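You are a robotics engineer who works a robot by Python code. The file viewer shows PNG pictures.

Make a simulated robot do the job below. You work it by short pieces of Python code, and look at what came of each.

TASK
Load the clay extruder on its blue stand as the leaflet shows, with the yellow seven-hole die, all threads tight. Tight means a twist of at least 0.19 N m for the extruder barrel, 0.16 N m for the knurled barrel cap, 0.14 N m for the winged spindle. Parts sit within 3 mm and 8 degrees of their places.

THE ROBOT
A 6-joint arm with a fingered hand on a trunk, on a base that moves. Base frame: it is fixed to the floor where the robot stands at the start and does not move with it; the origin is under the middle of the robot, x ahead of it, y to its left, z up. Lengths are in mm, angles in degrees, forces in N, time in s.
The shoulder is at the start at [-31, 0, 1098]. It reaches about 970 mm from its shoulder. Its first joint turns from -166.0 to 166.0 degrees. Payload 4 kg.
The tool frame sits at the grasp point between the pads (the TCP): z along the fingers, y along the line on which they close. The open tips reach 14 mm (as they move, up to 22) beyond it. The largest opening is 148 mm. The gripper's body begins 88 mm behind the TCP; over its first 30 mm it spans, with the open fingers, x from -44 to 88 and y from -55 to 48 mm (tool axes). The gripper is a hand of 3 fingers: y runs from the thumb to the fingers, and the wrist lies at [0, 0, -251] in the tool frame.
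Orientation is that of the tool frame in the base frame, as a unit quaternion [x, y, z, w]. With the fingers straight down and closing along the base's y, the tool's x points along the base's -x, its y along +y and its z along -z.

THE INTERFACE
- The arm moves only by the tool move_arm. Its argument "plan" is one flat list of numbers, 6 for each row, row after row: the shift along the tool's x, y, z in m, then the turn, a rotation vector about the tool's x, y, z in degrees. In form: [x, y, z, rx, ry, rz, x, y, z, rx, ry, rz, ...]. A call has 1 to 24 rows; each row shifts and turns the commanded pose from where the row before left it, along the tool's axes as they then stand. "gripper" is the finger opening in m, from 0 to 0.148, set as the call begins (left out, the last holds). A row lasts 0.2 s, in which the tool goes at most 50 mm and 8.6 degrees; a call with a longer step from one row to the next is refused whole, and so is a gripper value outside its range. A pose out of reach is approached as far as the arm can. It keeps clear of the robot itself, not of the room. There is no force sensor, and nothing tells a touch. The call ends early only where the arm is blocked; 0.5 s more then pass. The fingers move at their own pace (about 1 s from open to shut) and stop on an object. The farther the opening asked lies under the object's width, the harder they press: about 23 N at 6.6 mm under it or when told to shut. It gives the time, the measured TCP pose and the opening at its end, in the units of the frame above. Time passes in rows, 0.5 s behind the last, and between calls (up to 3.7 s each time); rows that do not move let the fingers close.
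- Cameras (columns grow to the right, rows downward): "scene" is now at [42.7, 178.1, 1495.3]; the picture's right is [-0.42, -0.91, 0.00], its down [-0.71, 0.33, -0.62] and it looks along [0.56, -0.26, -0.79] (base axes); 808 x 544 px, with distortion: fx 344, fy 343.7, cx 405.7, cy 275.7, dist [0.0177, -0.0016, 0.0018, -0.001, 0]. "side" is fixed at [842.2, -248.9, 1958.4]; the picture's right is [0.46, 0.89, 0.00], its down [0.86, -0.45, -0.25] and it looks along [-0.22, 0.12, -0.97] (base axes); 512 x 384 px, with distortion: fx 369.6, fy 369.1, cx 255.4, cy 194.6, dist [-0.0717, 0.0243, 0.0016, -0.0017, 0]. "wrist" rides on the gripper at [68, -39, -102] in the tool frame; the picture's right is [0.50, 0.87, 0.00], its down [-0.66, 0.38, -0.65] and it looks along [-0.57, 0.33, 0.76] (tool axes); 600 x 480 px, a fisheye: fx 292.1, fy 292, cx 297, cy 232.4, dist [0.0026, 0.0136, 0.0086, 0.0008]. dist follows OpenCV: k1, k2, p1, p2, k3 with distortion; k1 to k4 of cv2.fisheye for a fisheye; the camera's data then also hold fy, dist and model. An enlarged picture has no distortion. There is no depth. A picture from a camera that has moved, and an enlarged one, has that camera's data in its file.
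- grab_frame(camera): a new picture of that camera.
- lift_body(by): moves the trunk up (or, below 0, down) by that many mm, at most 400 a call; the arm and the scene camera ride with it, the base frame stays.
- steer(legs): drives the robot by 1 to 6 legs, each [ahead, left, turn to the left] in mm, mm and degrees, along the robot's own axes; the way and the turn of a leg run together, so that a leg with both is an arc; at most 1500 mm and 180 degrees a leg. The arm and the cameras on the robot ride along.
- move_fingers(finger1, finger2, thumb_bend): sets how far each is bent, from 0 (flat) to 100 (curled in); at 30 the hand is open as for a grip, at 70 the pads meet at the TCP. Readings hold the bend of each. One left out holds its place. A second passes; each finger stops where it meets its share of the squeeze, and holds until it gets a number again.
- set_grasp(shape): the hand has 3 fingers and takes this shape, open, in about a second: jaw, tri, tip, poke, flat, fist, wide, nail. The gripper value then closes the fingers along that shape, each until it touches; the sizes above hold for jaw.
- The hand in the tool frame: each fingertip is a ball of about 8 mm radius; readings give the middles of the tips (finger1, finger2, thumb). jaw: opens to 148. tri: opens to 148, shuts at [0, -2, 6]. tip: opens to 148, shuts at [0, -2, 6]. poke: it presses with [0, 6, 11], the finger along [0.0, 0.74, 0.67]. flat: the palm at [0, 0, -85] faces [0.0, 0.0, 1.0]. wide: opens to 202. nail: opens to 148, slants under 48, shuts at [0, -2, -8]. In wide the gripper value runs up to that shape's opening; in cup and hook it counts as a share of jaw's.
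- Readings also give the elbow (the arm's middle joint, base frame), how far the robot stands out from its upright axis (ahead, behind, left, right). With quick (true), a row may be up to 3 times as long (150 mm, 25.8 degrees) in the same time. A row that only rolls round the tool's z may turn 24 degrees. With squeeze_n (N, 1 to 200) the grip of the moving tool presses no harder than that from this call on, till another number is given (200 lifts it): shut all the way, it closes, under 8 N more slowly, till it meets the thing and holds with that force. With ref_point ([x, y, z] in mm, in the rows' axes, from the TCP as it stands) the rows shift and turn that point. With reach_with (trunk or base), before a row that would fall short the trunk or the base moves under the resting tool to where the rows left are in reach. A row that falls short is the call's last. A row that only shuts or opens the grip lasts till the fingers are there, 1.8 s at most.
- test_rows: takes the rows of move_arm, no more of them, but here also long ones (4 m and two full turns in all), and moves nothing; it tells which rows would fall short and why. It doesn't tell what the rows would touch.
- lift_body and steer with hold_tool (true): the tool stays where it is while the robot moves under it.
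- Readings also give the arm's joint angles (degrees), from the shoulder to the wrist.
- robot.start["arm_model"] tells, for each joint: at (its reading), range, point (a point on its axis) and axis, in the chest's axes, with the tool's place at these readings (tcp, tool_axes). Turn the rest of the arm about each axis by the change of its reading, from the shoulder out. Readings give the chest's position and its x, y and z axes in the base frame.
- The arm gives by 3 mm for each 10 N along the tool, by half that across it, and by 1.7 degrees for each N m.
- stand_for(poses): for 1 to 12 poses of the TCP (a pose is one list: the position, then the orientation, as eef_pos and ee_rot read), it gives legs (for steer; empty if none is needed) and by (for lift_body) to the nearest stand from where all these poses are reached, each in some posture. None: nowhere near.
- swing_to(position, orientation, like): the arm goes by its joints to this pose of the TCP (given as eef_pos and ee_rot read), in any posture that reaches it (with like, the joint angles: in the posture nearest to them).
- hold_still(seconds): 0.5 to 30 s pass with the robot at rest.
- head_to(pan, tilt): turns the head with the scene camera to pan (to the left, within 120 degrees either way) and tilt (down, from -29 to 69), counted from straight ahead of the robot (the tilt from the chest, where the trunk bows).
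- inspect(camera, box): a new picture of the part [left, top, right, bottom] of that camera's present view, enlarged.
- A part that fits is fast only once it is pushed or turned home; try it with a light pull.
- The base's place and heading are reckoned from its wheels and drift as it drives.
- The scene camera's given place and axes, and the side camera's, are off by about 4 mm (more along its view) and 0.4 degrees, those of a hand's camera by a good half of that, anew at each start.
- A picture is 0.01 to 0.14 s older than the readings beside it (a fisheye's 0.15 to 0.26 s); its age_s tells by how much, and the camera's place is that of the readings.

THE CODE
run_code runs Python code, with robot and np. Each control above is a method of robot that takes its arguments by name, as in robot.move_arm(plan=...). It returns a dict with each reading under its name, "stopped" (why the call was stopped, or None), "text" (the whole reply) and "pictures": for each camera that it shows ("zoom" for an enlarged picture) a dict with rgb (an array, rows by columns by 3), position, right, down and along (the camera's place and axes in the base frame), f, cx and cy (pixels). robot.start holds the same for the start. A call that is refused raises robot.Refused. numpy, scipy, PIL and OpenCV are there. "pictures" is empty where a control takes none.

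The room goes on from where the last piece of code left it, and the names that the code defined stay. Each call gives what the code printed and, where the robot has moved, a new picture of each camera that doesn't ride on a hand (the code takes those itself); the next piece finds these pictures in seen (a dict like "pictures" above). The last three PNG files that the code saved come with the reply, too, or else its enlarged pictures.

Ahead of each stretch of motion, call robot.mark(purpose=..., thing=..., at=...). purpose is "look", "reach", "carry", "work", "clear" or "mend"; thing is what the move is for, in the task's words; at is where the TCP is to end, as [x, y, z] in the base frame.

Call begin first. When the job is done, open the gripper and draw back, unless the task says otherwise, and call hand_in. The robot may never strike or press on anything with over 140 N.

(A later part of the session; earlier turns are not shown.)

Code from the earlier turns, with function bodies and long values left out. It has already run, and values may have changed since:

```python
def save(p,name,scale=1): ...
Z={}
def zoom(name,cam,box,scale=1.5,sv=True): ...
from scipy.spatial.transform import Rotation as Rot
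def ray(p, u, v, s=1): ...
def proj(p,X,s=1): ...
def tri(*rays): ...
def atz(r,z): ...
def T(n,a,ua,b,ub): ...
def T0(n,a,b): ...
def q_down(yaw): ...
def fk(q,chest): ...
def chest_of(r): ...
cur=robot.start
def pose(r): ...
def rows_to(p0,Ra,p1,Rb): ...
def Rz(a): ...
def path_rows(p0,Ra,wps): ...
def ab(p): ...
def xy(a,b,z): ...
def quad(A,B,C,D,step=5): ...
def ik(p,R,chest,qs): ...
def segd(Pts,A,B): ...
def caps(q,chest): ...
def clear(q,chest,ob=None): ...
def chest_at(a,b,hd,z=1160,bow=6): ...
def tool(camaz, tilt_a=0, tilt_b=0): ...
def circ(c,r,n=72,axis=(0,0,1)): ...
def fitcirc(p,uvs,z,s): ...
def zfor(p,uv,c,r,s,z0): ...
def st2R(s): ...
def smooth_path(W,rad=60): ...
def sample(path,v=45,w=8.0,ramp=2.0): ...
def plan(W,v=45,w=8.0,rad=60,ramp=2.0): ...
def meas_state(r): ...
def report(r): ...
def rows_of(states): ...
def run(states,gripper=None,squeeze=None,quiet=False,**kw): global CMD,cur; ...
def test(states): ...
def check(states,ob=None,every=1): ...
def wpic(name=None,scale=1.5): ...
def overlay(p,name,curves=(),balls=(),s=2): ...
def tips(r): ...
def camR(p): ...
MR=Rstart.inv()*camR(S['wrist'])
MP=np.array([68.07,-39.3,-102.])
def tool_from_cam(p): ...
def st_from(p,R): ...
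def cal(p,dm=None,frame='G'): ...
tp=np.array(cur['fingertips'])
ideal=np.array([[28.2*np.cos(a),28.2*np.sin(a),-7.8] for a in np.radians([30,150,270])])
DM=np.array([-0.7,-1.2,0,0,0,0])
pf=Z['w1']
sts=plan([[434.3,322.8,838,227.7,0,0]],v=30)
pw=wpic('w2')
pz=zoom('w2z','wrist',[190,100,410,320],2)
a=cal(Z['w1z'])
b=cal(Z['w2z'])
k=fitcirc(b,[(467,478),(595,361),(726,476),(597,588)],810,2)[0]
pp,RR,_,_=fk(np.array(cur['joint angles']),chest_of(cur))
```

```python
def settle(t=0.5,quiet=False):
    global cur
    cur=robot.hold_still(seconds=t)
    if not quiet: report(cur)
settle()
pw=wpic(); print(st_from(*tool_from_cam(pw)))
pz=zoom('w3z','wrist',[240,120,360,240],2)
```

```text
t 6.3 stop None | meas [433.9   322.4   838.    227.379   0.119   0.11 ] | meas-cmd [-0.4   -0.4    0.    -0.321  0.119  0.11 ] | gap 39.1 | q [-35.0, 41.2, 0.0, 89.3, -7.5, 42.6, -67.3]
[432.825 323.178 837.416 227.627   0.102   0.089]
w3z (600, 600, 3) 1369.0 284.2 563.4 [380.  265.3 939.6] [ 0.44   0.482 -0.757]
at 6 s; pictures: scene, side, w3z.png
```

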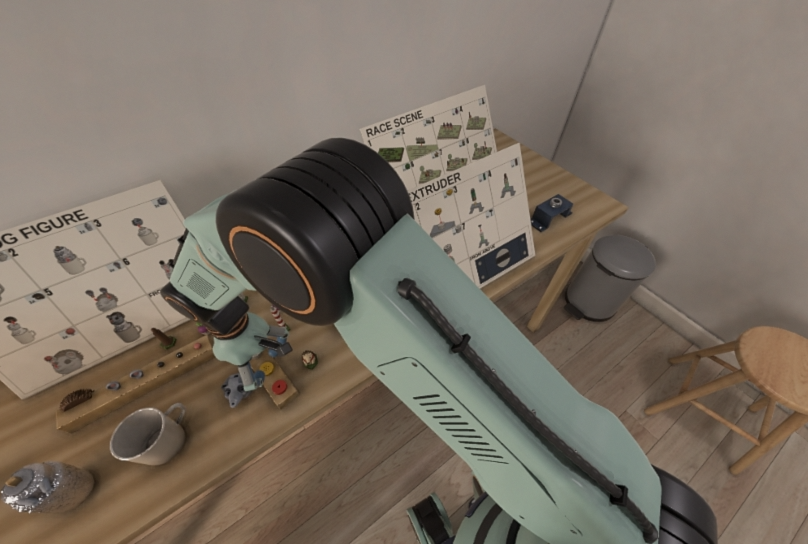

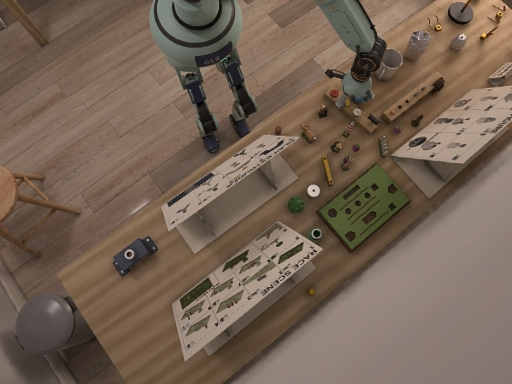

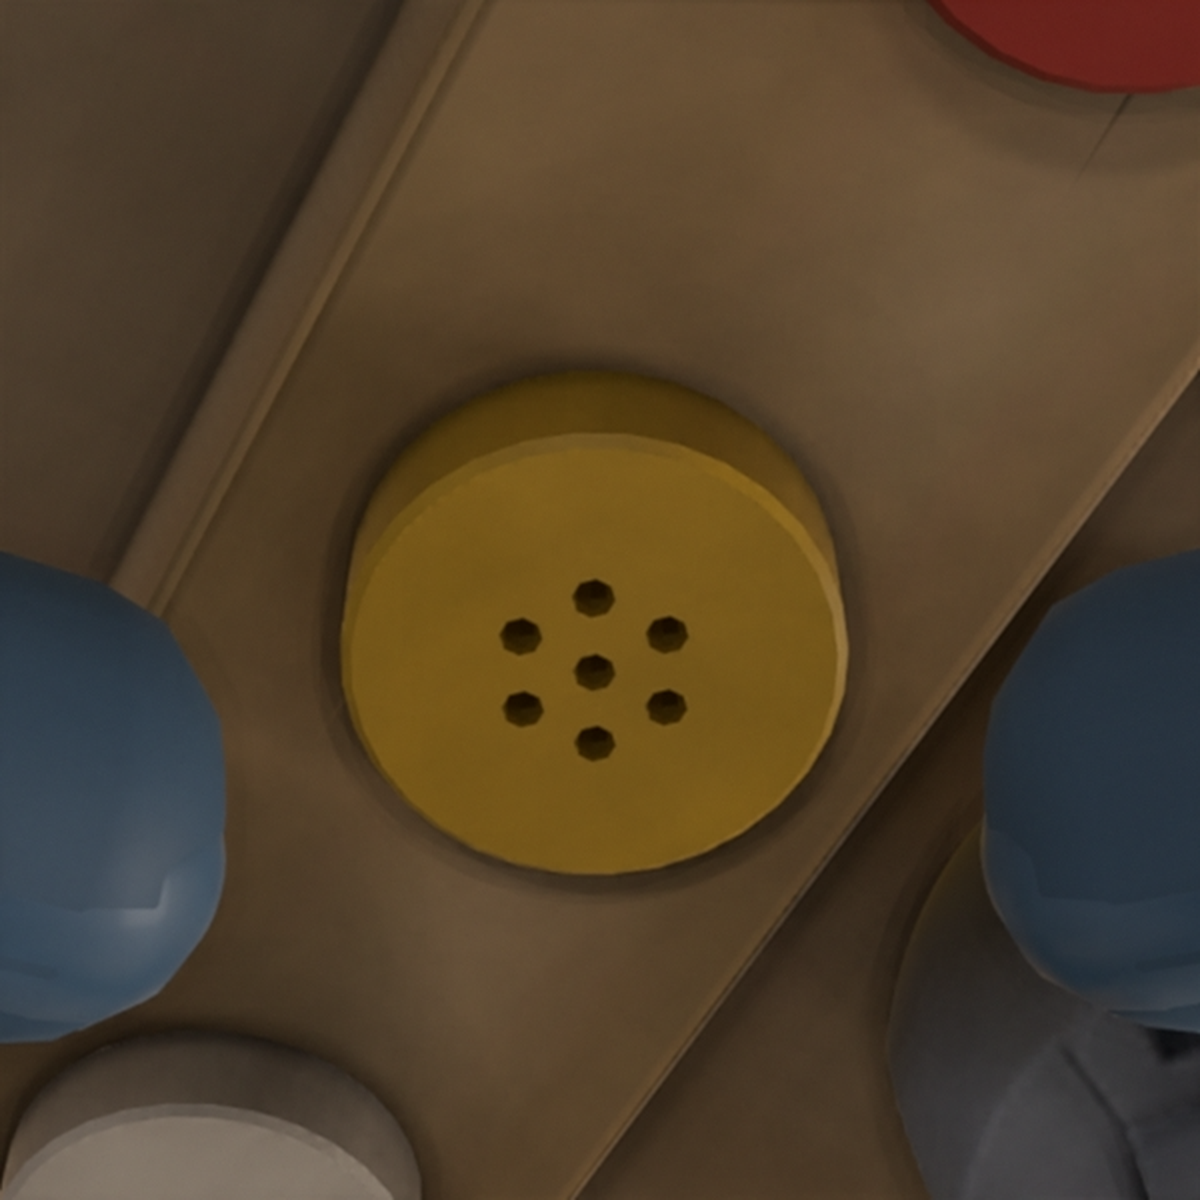

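```python
b=cal(Z['w3z'])
for z in (802,804,806,808,811):
    k,e=fitcirc(b,[(342,660),(595,433),(848,655),(597,874),(420,497),(770,493),(440,833),(765,825)],z,2)
    print(z,k,e,atz(ray(b,594.5,671,2),z), zfor(b,(595,372),k,k[2],2,z-7))
print(tool_from_cam(b:=Z['w3z'])[0])
zoom('side_h2','side',[325,70,385,120],2)
zoom('scene_h2','scene',[220,330,310,395],1.5)
```

```text
802 [436.223 327.155  14.751] 0.26013037941822326 [436.375 327.197 802.   ] 794.353080032516
804 [435.421 326.243  14.536] 0.2563494212977453 [435.571 326.284 804.   ] 796.4642269269601
806 [434.619 325.33   14.322] 0.2525684631542138 [434.766 325.371 806.   ] 798.5753738214604
808 [433.817 324.417  14.108] 0.24878750503149405 [433.962 324.458 808.   ] 800.6865207158929
811 [432.613 323.049  13.786] 0.2431160678406421 [432.755 323.088 811.   ] 803.8532410576005
[432.825 323.178 837.416]
side_h2 (384, 512, 3) 2726.4 -490.3 939.0 [ 842.2 -248.9 1958.4] [-0.222  0.115 -0.968]
scene_h2 (545, 808, 3) 2887.4 1576.4 -451.2 [  42.7  178.1 1495.3] [ 0.559 -0.259 -0.788]
at 6 s; pictures: side_h2.png, scene_h2.png
```

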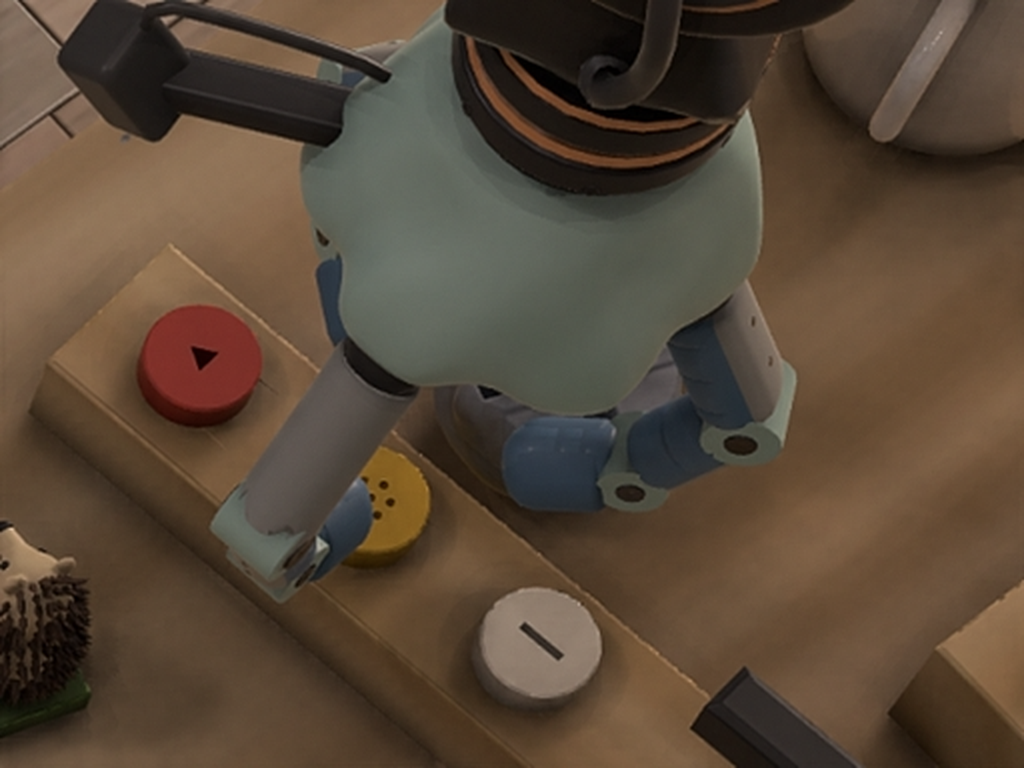

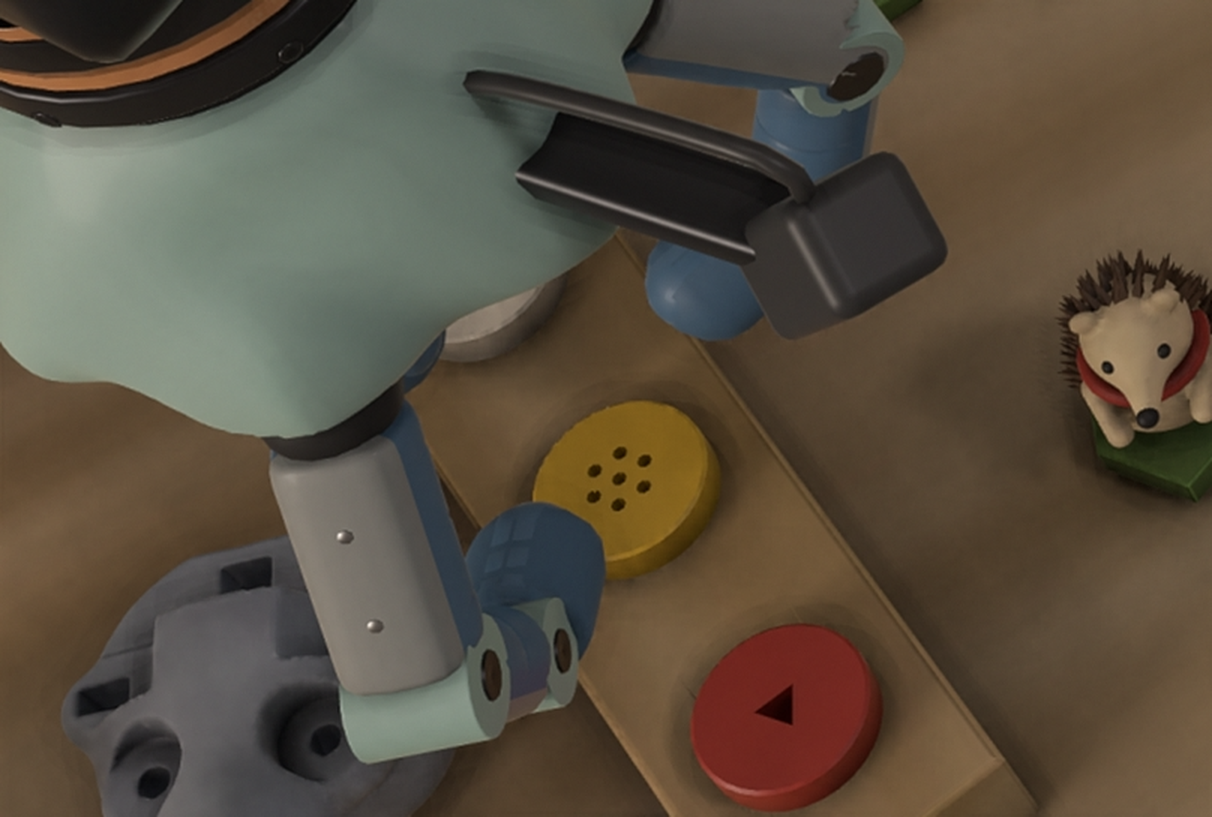

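```python
sts=plan([[435.8,324.4,820,227.7,0,0],[435.8,324.4,802.5,227.7,0,0]],v=12,rad=10,ramp=1)
r=run(sts); settle()
pz=zoom('w4z','wrist',[210,150,390,330],2); print(tool_from_cam(pz)[0],cur['fingertips'])
```

```text
t 7.5 stop None | meas [436.3   324.6   802.9   227.492   0.      0.   ] | meas-cmd [ 0.5    0.2    0.4   -0.208  0.     0.   ] | gap 40.1 | q [-34.8, 45.1, 0.0, 88.1, -7.8, 39.7, -67.1]
t 8.0 stop None | meas [436.5   324.5   802.9   227.492  -0.005  -0.115] | meas-cmd [ 0.7    0.1    0.4   -0.208 -0.005 -0.115] | gap 40.4 | q [-34.7, 45.1, 0.0, 88.2, -7.7, 39.6, -67.2]
w4z (600, 600, 3) 906.8 289.1 272.9 [381.3 265.6 904.7] [ 0.442  0.484 -0.756]
[434.284 323.678 802.712] [[23.6, 14.0, -9.0], [-24.0, 14.0, -8.9], [0.1, -28.0, -7.5]]
at 8 s; pictures: scene, side, w4z.png
```

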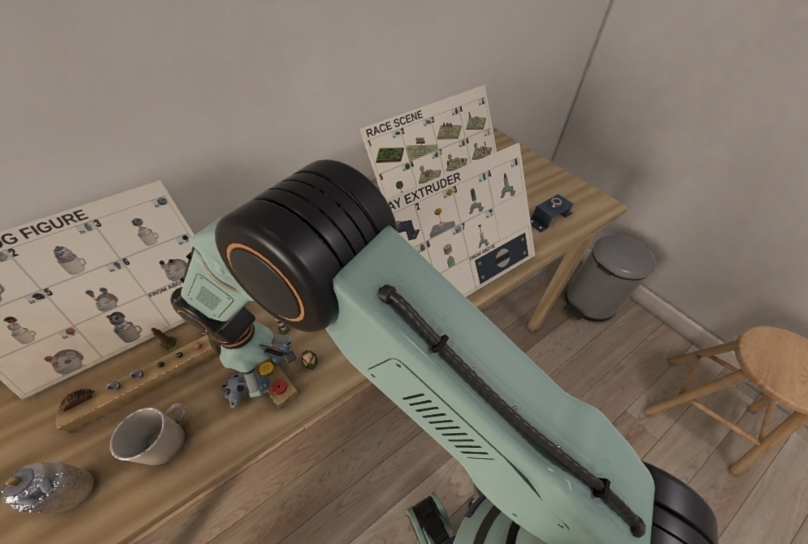

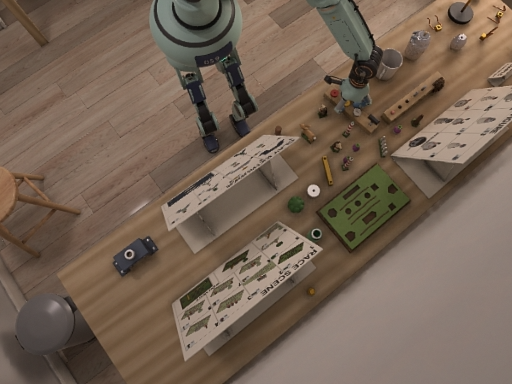

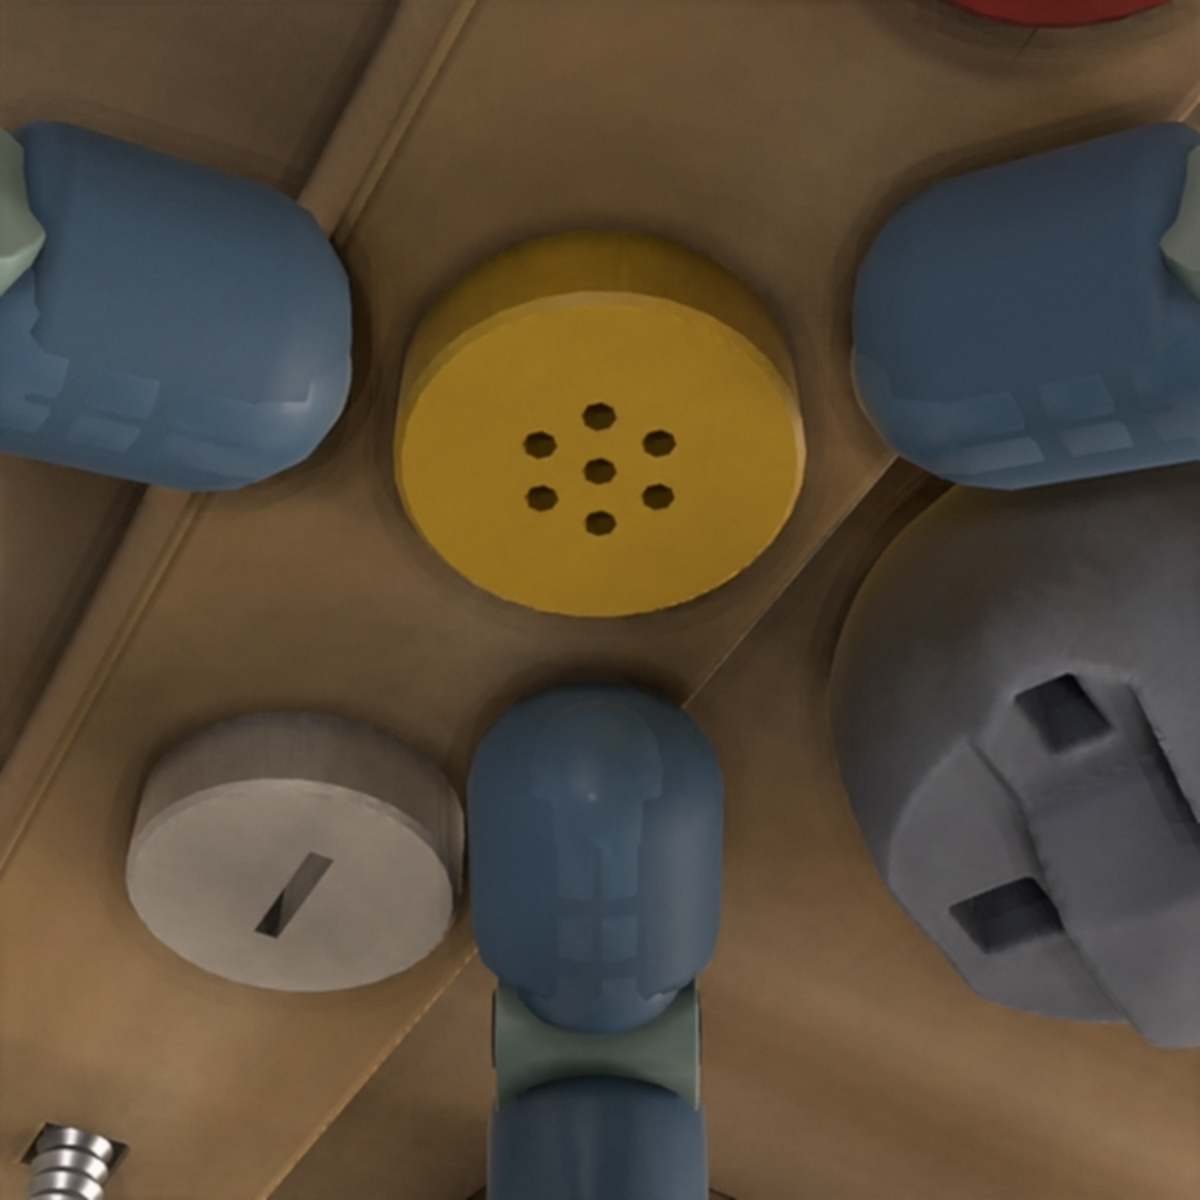

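```python
a=cal(Z['w3z']);b=cal(Z['w4z'])
print('die',tri(ray(a,594.5,671,2),ray(b,599.5,470.5,2)))
for z in (806,808,810,811,812):
    k,e=fitcirc(b,[(393,455),(598,291),(807,452),(600,616),(450,340),(750,337),(470,575),(730,572)],z,2)
    print(z,k,e,atz(ray(b,599.5,470.5,2),z), zfor(b,(598,231),k,k[2],2,z-7))
overlay(cal(Z['w4z'],frame='T'),'o.png',balls=[(c,8) for c in np.array(cur['fingertips'])],curves=[circ([0,0,-7],14.2),circ([0,0,0],14.2)])
```

```text
die (array([438.485, 329.06 , 797.414]), [0.35, 0.35])
806 [433.77  323.213  14.213] 0.30161287501672085 [434.235 323.694 806.   ] 798.9197779736305
808 [432.727 322.027  13.925] 0.2955010000306828 [433.183 322.498 808.   ] 801.0632513897895
810 [431.685 320.84   13.637] 0.28938912504042946 [432.131 321.302 810.   ] 803.206724800119
811 [431.164 320.247  13.493] 0.2863331875458286 [431.605 320.704 811.   ] 804.2784615121417
812 [430.643 319.654  13.349] 0.28327725003378745 [431.079 320.106 812.   ] 805.3501982241362
at 8 s; pictures: o.png
```

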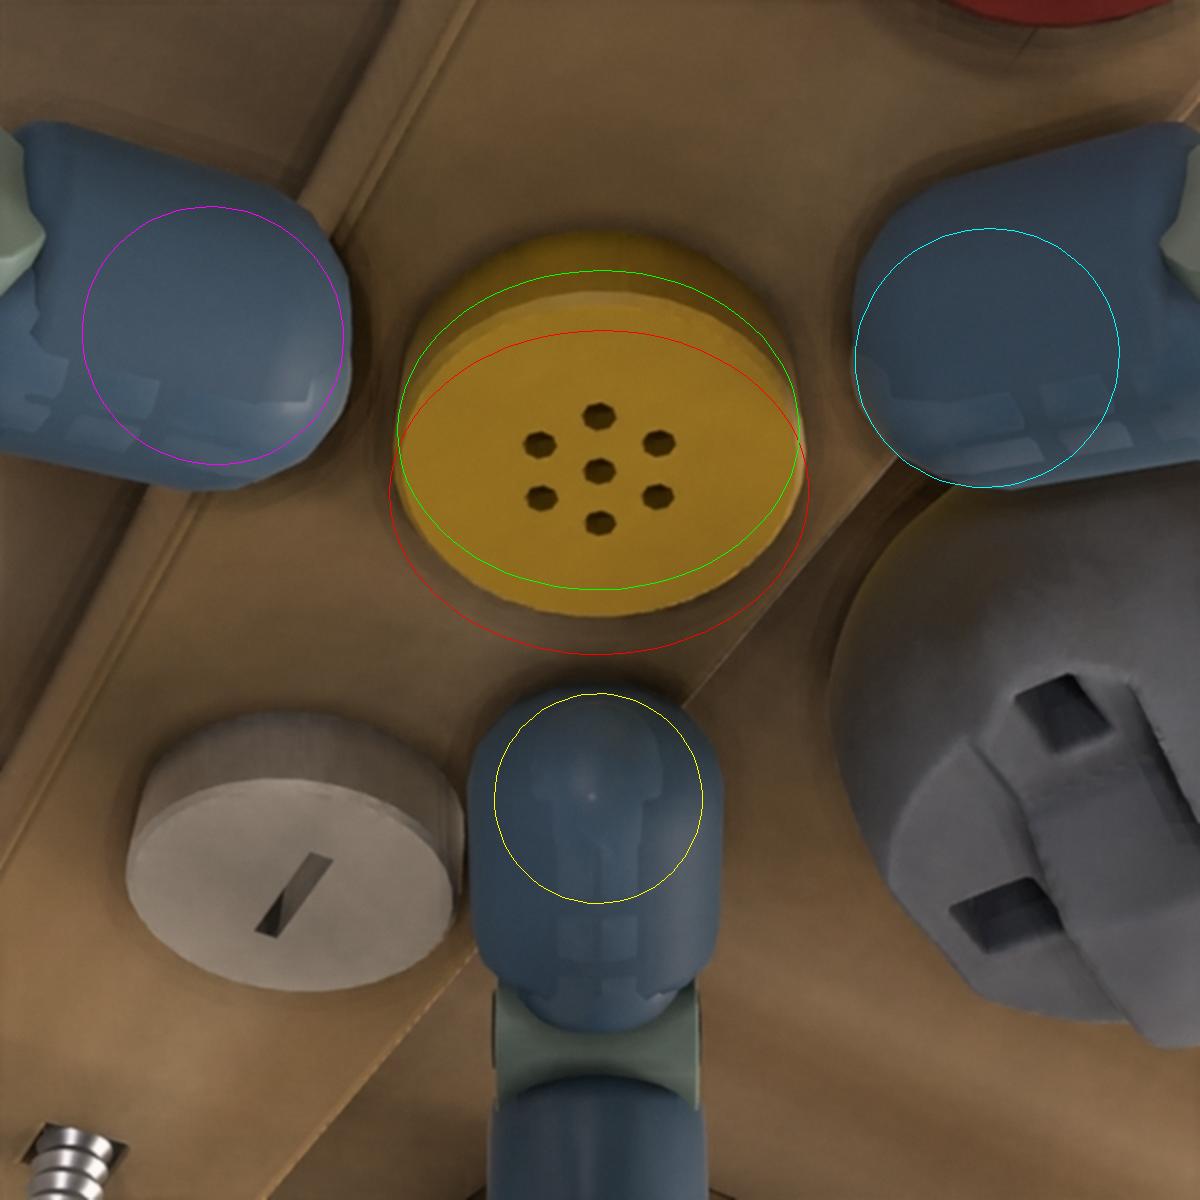

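```python
r=run([[435.8,324.4,800.3,227.7,0,0],[435.8,324.4,798.6,227.7,0,0]]); settle()
pz=zoom('w5z','wrist',[210,150,390,330],2); print(tool_from_cam(pz)[0],cur['fingertips'])
```

```text
t 8.4 stop None | meas [436.7   324.6   802.6   227.492  -0.119  -0.11 ] | meas-cmd [ 0.9    0.2    4.    -0.208 -0.119 -0.11 ] | gap 41.0 | q [-34.7, 45.2, 0.0, 88.1, -7.7, 39.6, -67.2]
t 8.9 stop None | meas [436.2   324.4   802.6   227.492  -0.119  -0.11 ] | meas-cmd [ 0.4    0.     4.    -0.208 -0.119 -0.11 ] | gap 40.6 | q [-34.7, 45.1, 0.0, 88.2, -7.7, 39.5, -67.3]
w5z (600, 600, 3) 906.8 289.1 272.9 [382.2 264.3 904.4] [ 0.441  0.486 -0.755]
[435.149 322.618 802.53 ] [[24.4, 14.3, -9.3], [-24.0, 14.0, -8.9], [0.2, -27.5, -8.0]]
at 9 s; pictures: scene, side, w5z.png
```

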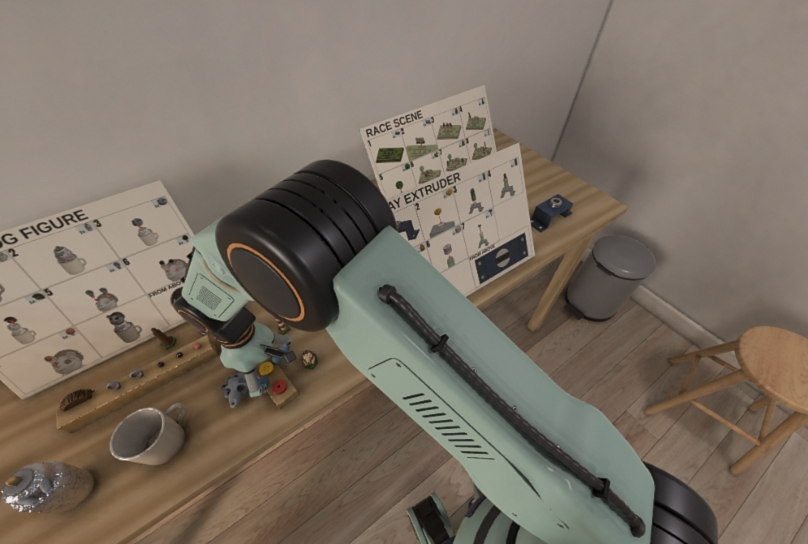

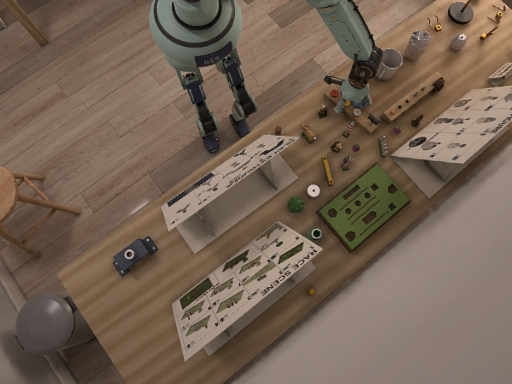

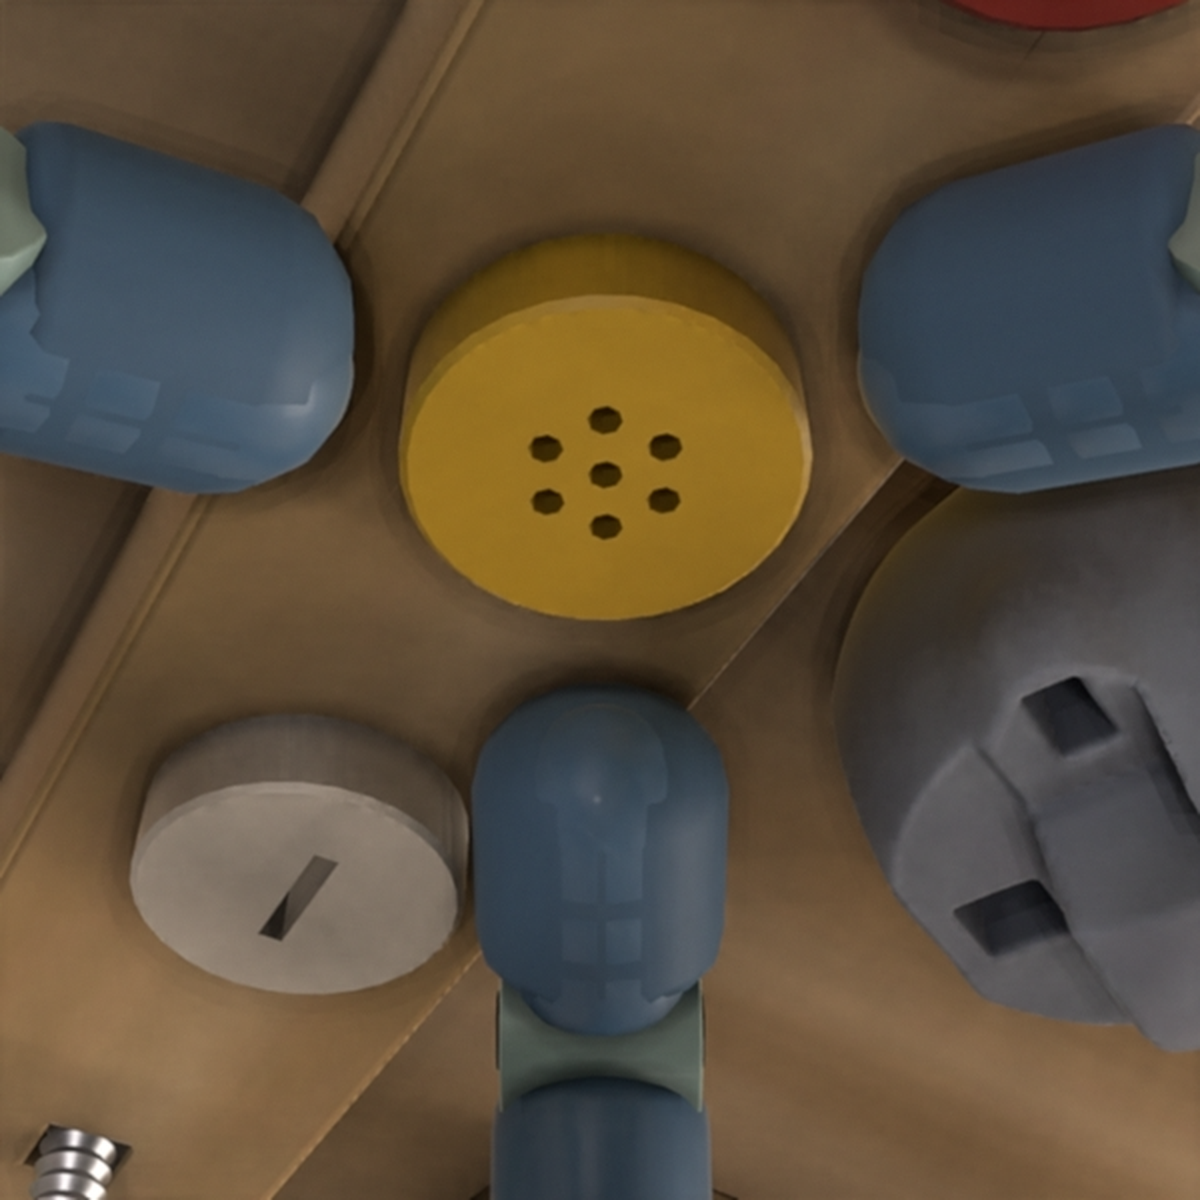

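```python
r=run([[435.8,324.4,802.2,227.7,0,0]]*2,gripper=0,squeeze=8); print(r['fingertips'])
settle(); print(cur['fingertips'])
pz=zoom('w6z','wrist',[210,150,390,330],2)
```

```text
t 9.8 stop None | meas [435.7   325.2   802.2   227.492   0.      0.   ] | meas-cmd [-0.1    0.8    0.    -0.208  0.     0.   ] | gap 30.3 | q [-34.7, 45.2, 0.0, 88.0, -7.8, 39.8, -67.1]
[[21.3, 13.3, -8.4], [-17.5, 10.8, -7.9], [-0.2, -23.0, -7.5]]
t 10.3 stop None | meas [436.    325.5   802.2   227.492   0.      0.   ] | meas-cmd [ 0.2    1.1    0.    -0.208  0.     0.   ] | gap 27.5 | q [-34.7, 45.2, 0.0, 87.9, -7.7, 39.8, -67.1]
[[21.3, 12.2, -8.1], [-12.4, 7.7, -6.9], [-0.1, -24.6, -7.6]]
w6z (600, 600, 3) 906.8 289.1 272.9 [383.2 266.2 905.2] [ 0.44   0.484 -0.756]
at 10 s; pictures: scene, side, w6z.png
```

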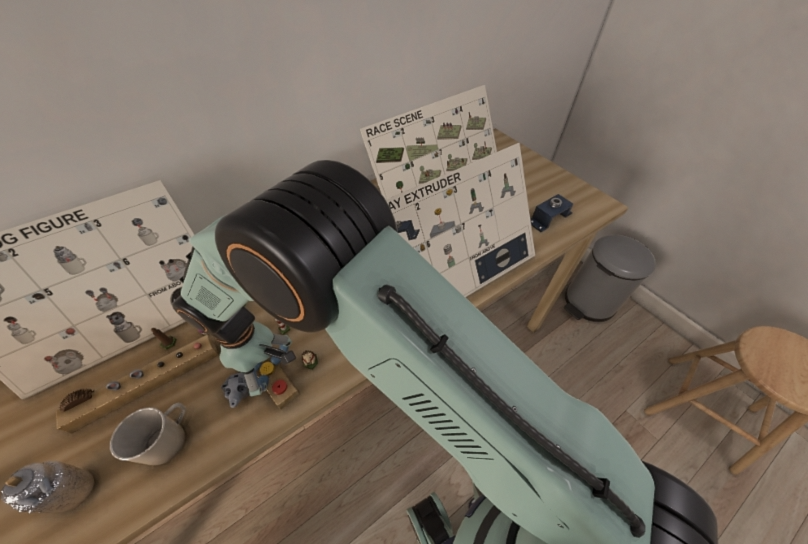

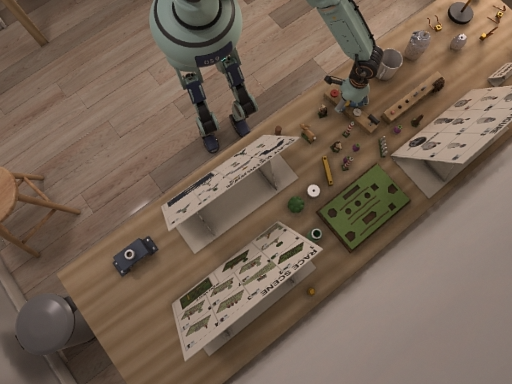

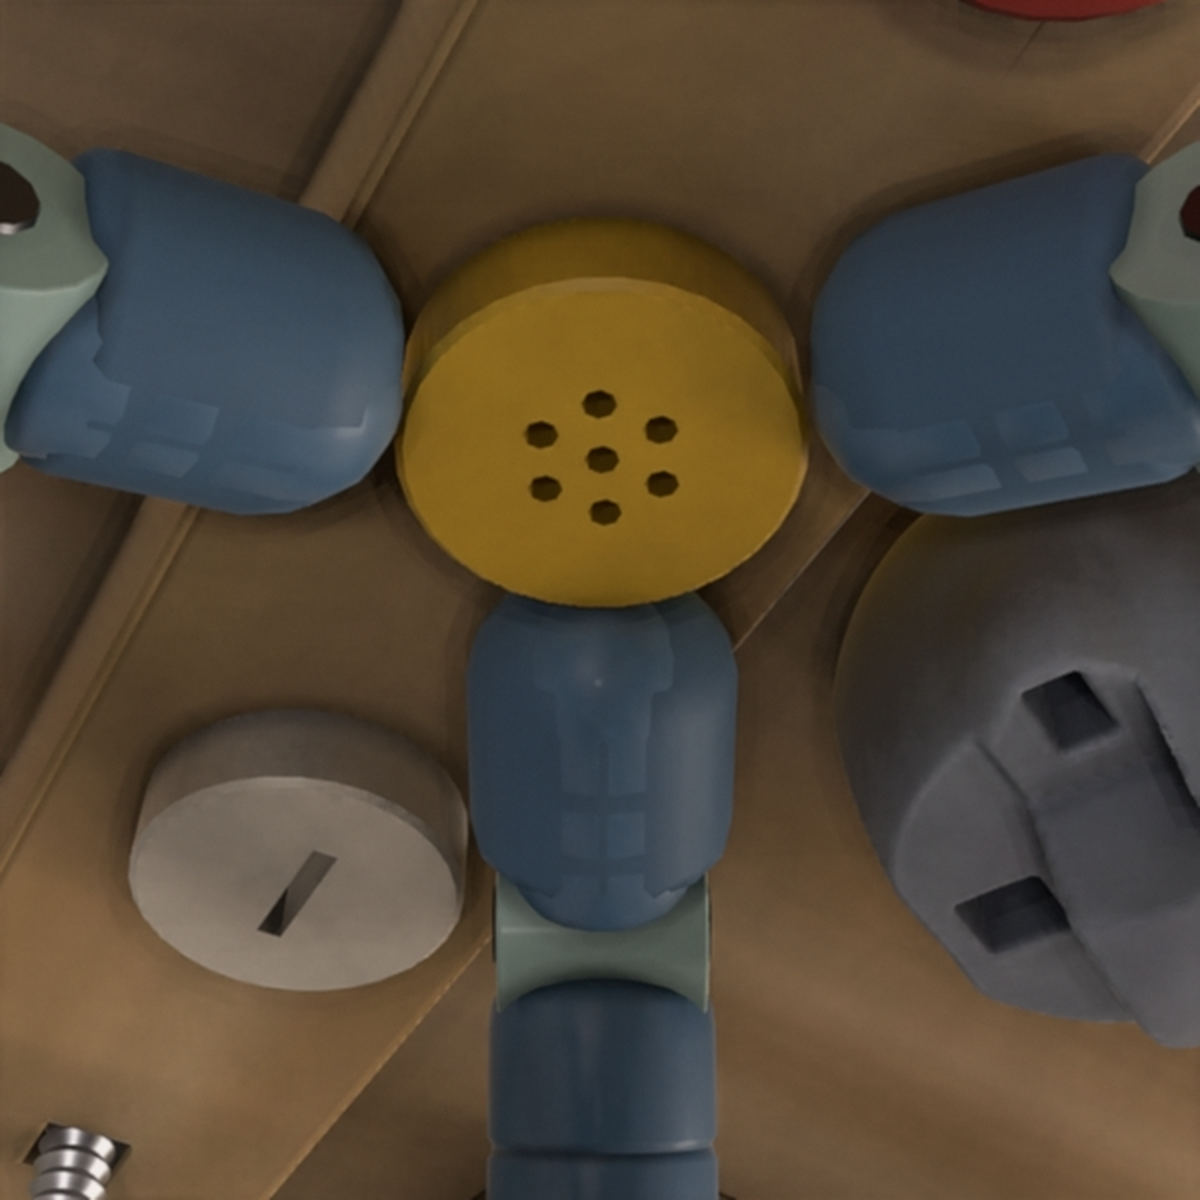

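```python
settle(); print(cur['fingertips'],cur['bend'])
pz=zoom('w6z','wrist',[210,150,390,330],sv=False)
overlay(cal(Z['w6z'],frame='T'),'o.png',balls=[(c,8) for c in np.array(cur['fingertips'])])
zoom('side_h2','side',[328,82,364,112],2)
zoom('scene_h2','scene',[240,348,295,390],1.5)
```

```text
t 10.8 stop None | meas [437.6   324.3   802.6   227.492   0.005   0.115] | meas-cmd [ 1.8   -0.1    0.4   -0.208  0.005  0.115] | gap 25.4 | q [-34.7, 45.3, 0.0, 88.0, -7.9, 39.8, -67.0]
[[19.7, 10.4, -8.6], [-11.1, 6.6, -8.9], [-0.3, -21.6, -8.5]] [68.0, 73.0, 55.0]
w6z (600, 600, 3) 906.8 289.1 272.9 [382.8 266.7 903.8] [ 0.442  0.481 -0.757]
side_h2 (384, 512, 3) 4564.2 -877.0 1413.9 [ 842.2 -248.9 1958.4] [-0.222  0.115 -0.968]
scene_h2 (545, 808, 3) 4473.6 2189.4 -933.1 [  42.5  178.1 1495.3] [ 0.559 -0.259 -0.788]
at 11 s; pictures: scene, side, o.png, side_h2.png, scene_h2.png
```

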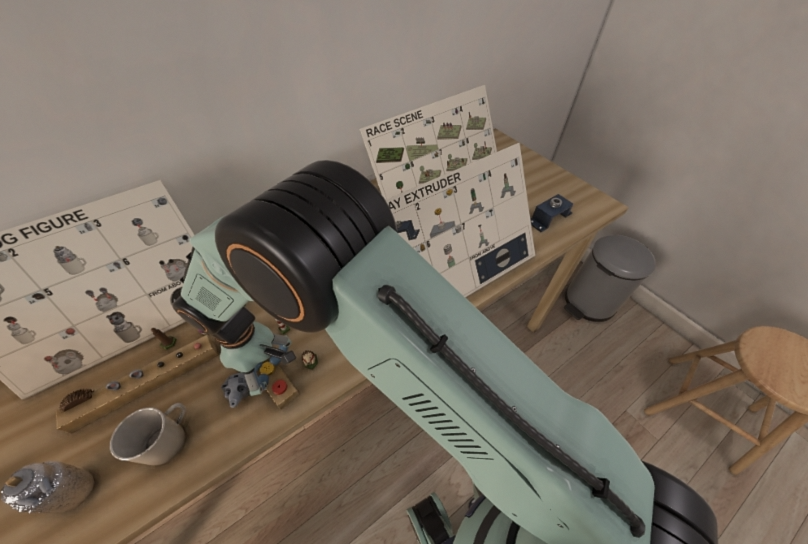

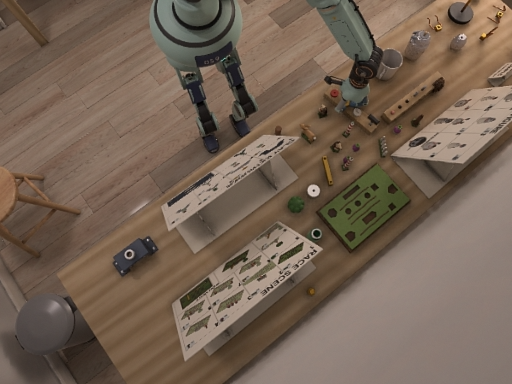

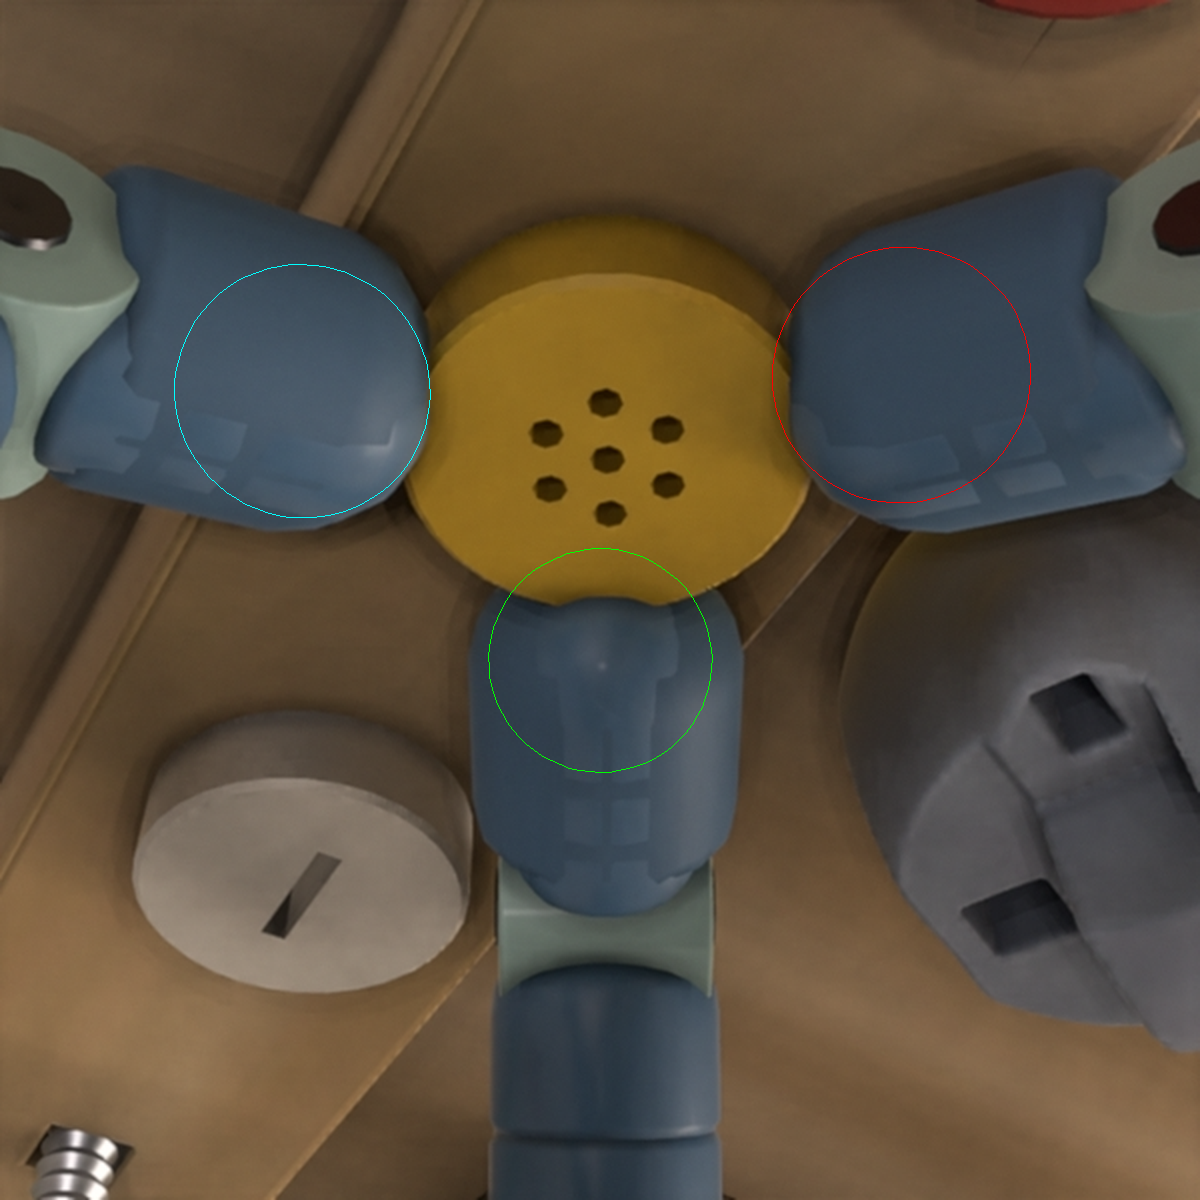

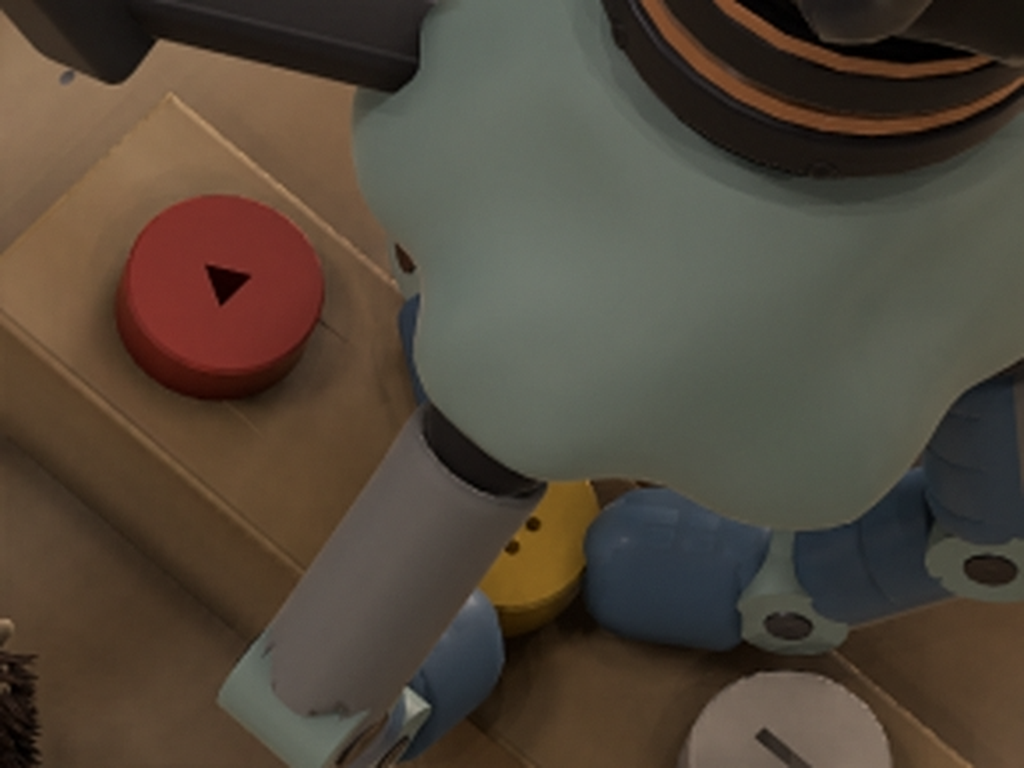

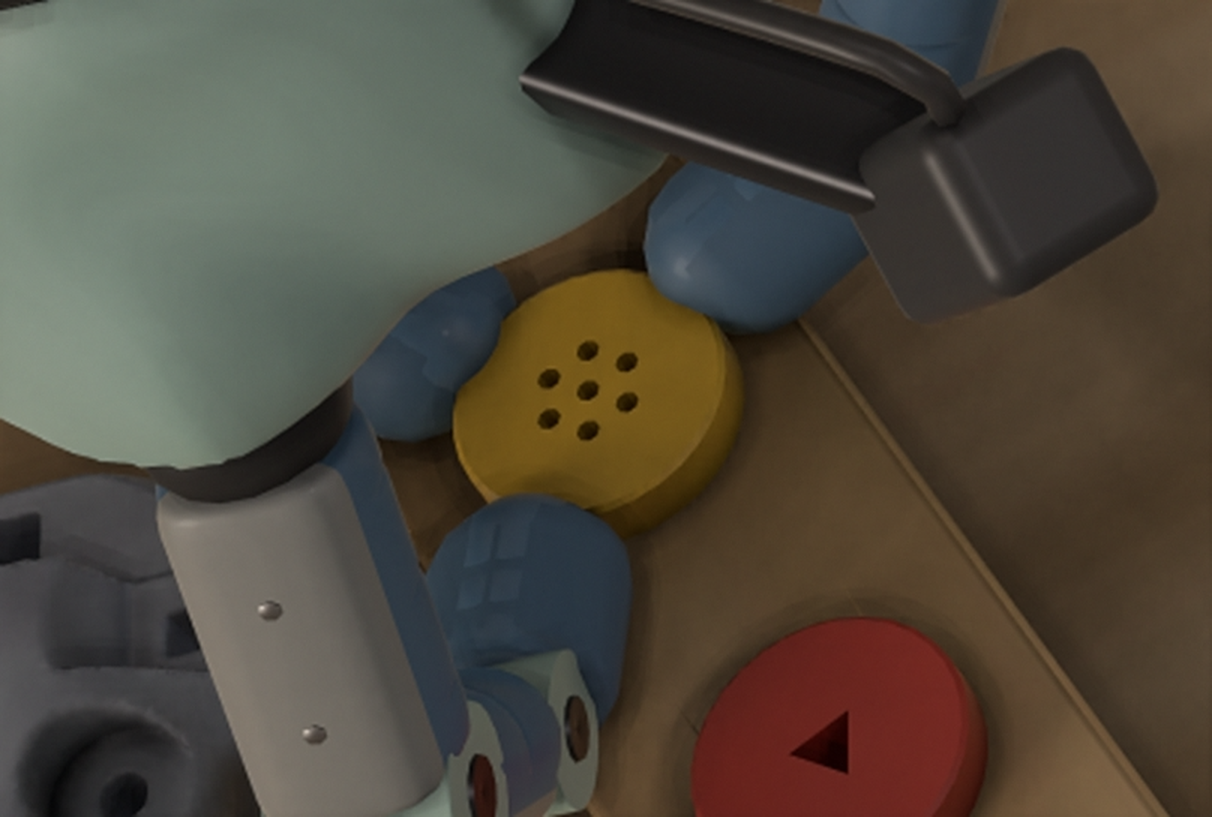

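```python
robot.mark(purpose='carry',thing='yellow seven-hole die',at=[575,-540,850])
r=run([[435.8,324.4,z,227.7,0,0] for z in (806,813,821,832,850,875,900,915,920)]); settle(); print(cur['fingertips'])
pz=zoom('w7z','wrist',[210,150,390,330],2)
def holes(p,uvs,z,s): 
    X=np.array([atz(ray(p,*uv,s),z) for uv in uvs]); return X.mean(0),np.linalg.norm(X-X.mean(0),axis=1).mean()
print(holes(Z['side_die'],[(498,388),(530,395),(542,425),(520,447),(487,439),(476,409)],811,2))
print(holes(Z['scene_die'],[(572,335),(608,347),(607,385),(570,412),(533,400),(534,362)],811,1.5))
print(holes(cal(Z['w1z']),[(582,660),(611,675.5),(611,707),(583,723),(554.5,708),(553,676.5)],811,2))
print(holes(cal(Z['w3z']),[(593.5,597),(667.5,634),(666.5,706.5),(595,743),(523,708),(521,636)],811,2))
print(holes(cal(Z['w4z']),[(599,416),(659,443),(658,496.5),(600,523),(541.5,498),(540,444.5)],811,2))
```

```text
t 13.0 stop None | meas [435.8   325.5   920.7   227.492   0.005   0.115] | meas-cmd [ 0.     1.1    0.7   -0.208  0.005  0.115] | gap 24.7 | q [-35.8, 33.8, 0.0, 87.4, -6.5, 51.8, -68.0]
t 13.5 stop None | meas [435.9   325.5   920.3   227.492   0.119   0.11 ] | meas-cmd [ 0.1    1.1    0.3   -0.208  0.119  0.11 ] | gap 24.7 | q [-35.8, 33.8, 0.0, 87.4, -6.5, 51.8, -68.0]
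[[18.8, 12.4, -8.9], [-10.7, 5.6, -9.8], [-0.3, -21.6, -8.5]]
w7z (600, 600, 3) 906.8 289.1 272.9 [ 383.2  266.4 1020.7] [ 0.439  0.483 -0.757]
(array([429.483, 319.631, 811.   ]), np.float64(4.687244548575639))
(array([429.175, 318.63 , 811.   ]), np.float64(4.637073542233657))
(array([432.963, 325.239, 811.   ]), np.float64(4.556049008843092))
(array([432.779, 323.107, 811.   ]), np.float64(4.547826272983607))
(array([431.62 , 320.728, 811.   ]), np.float64(4.497187014364864))
at 14 s; pictures: scene, side, w7z.png
```

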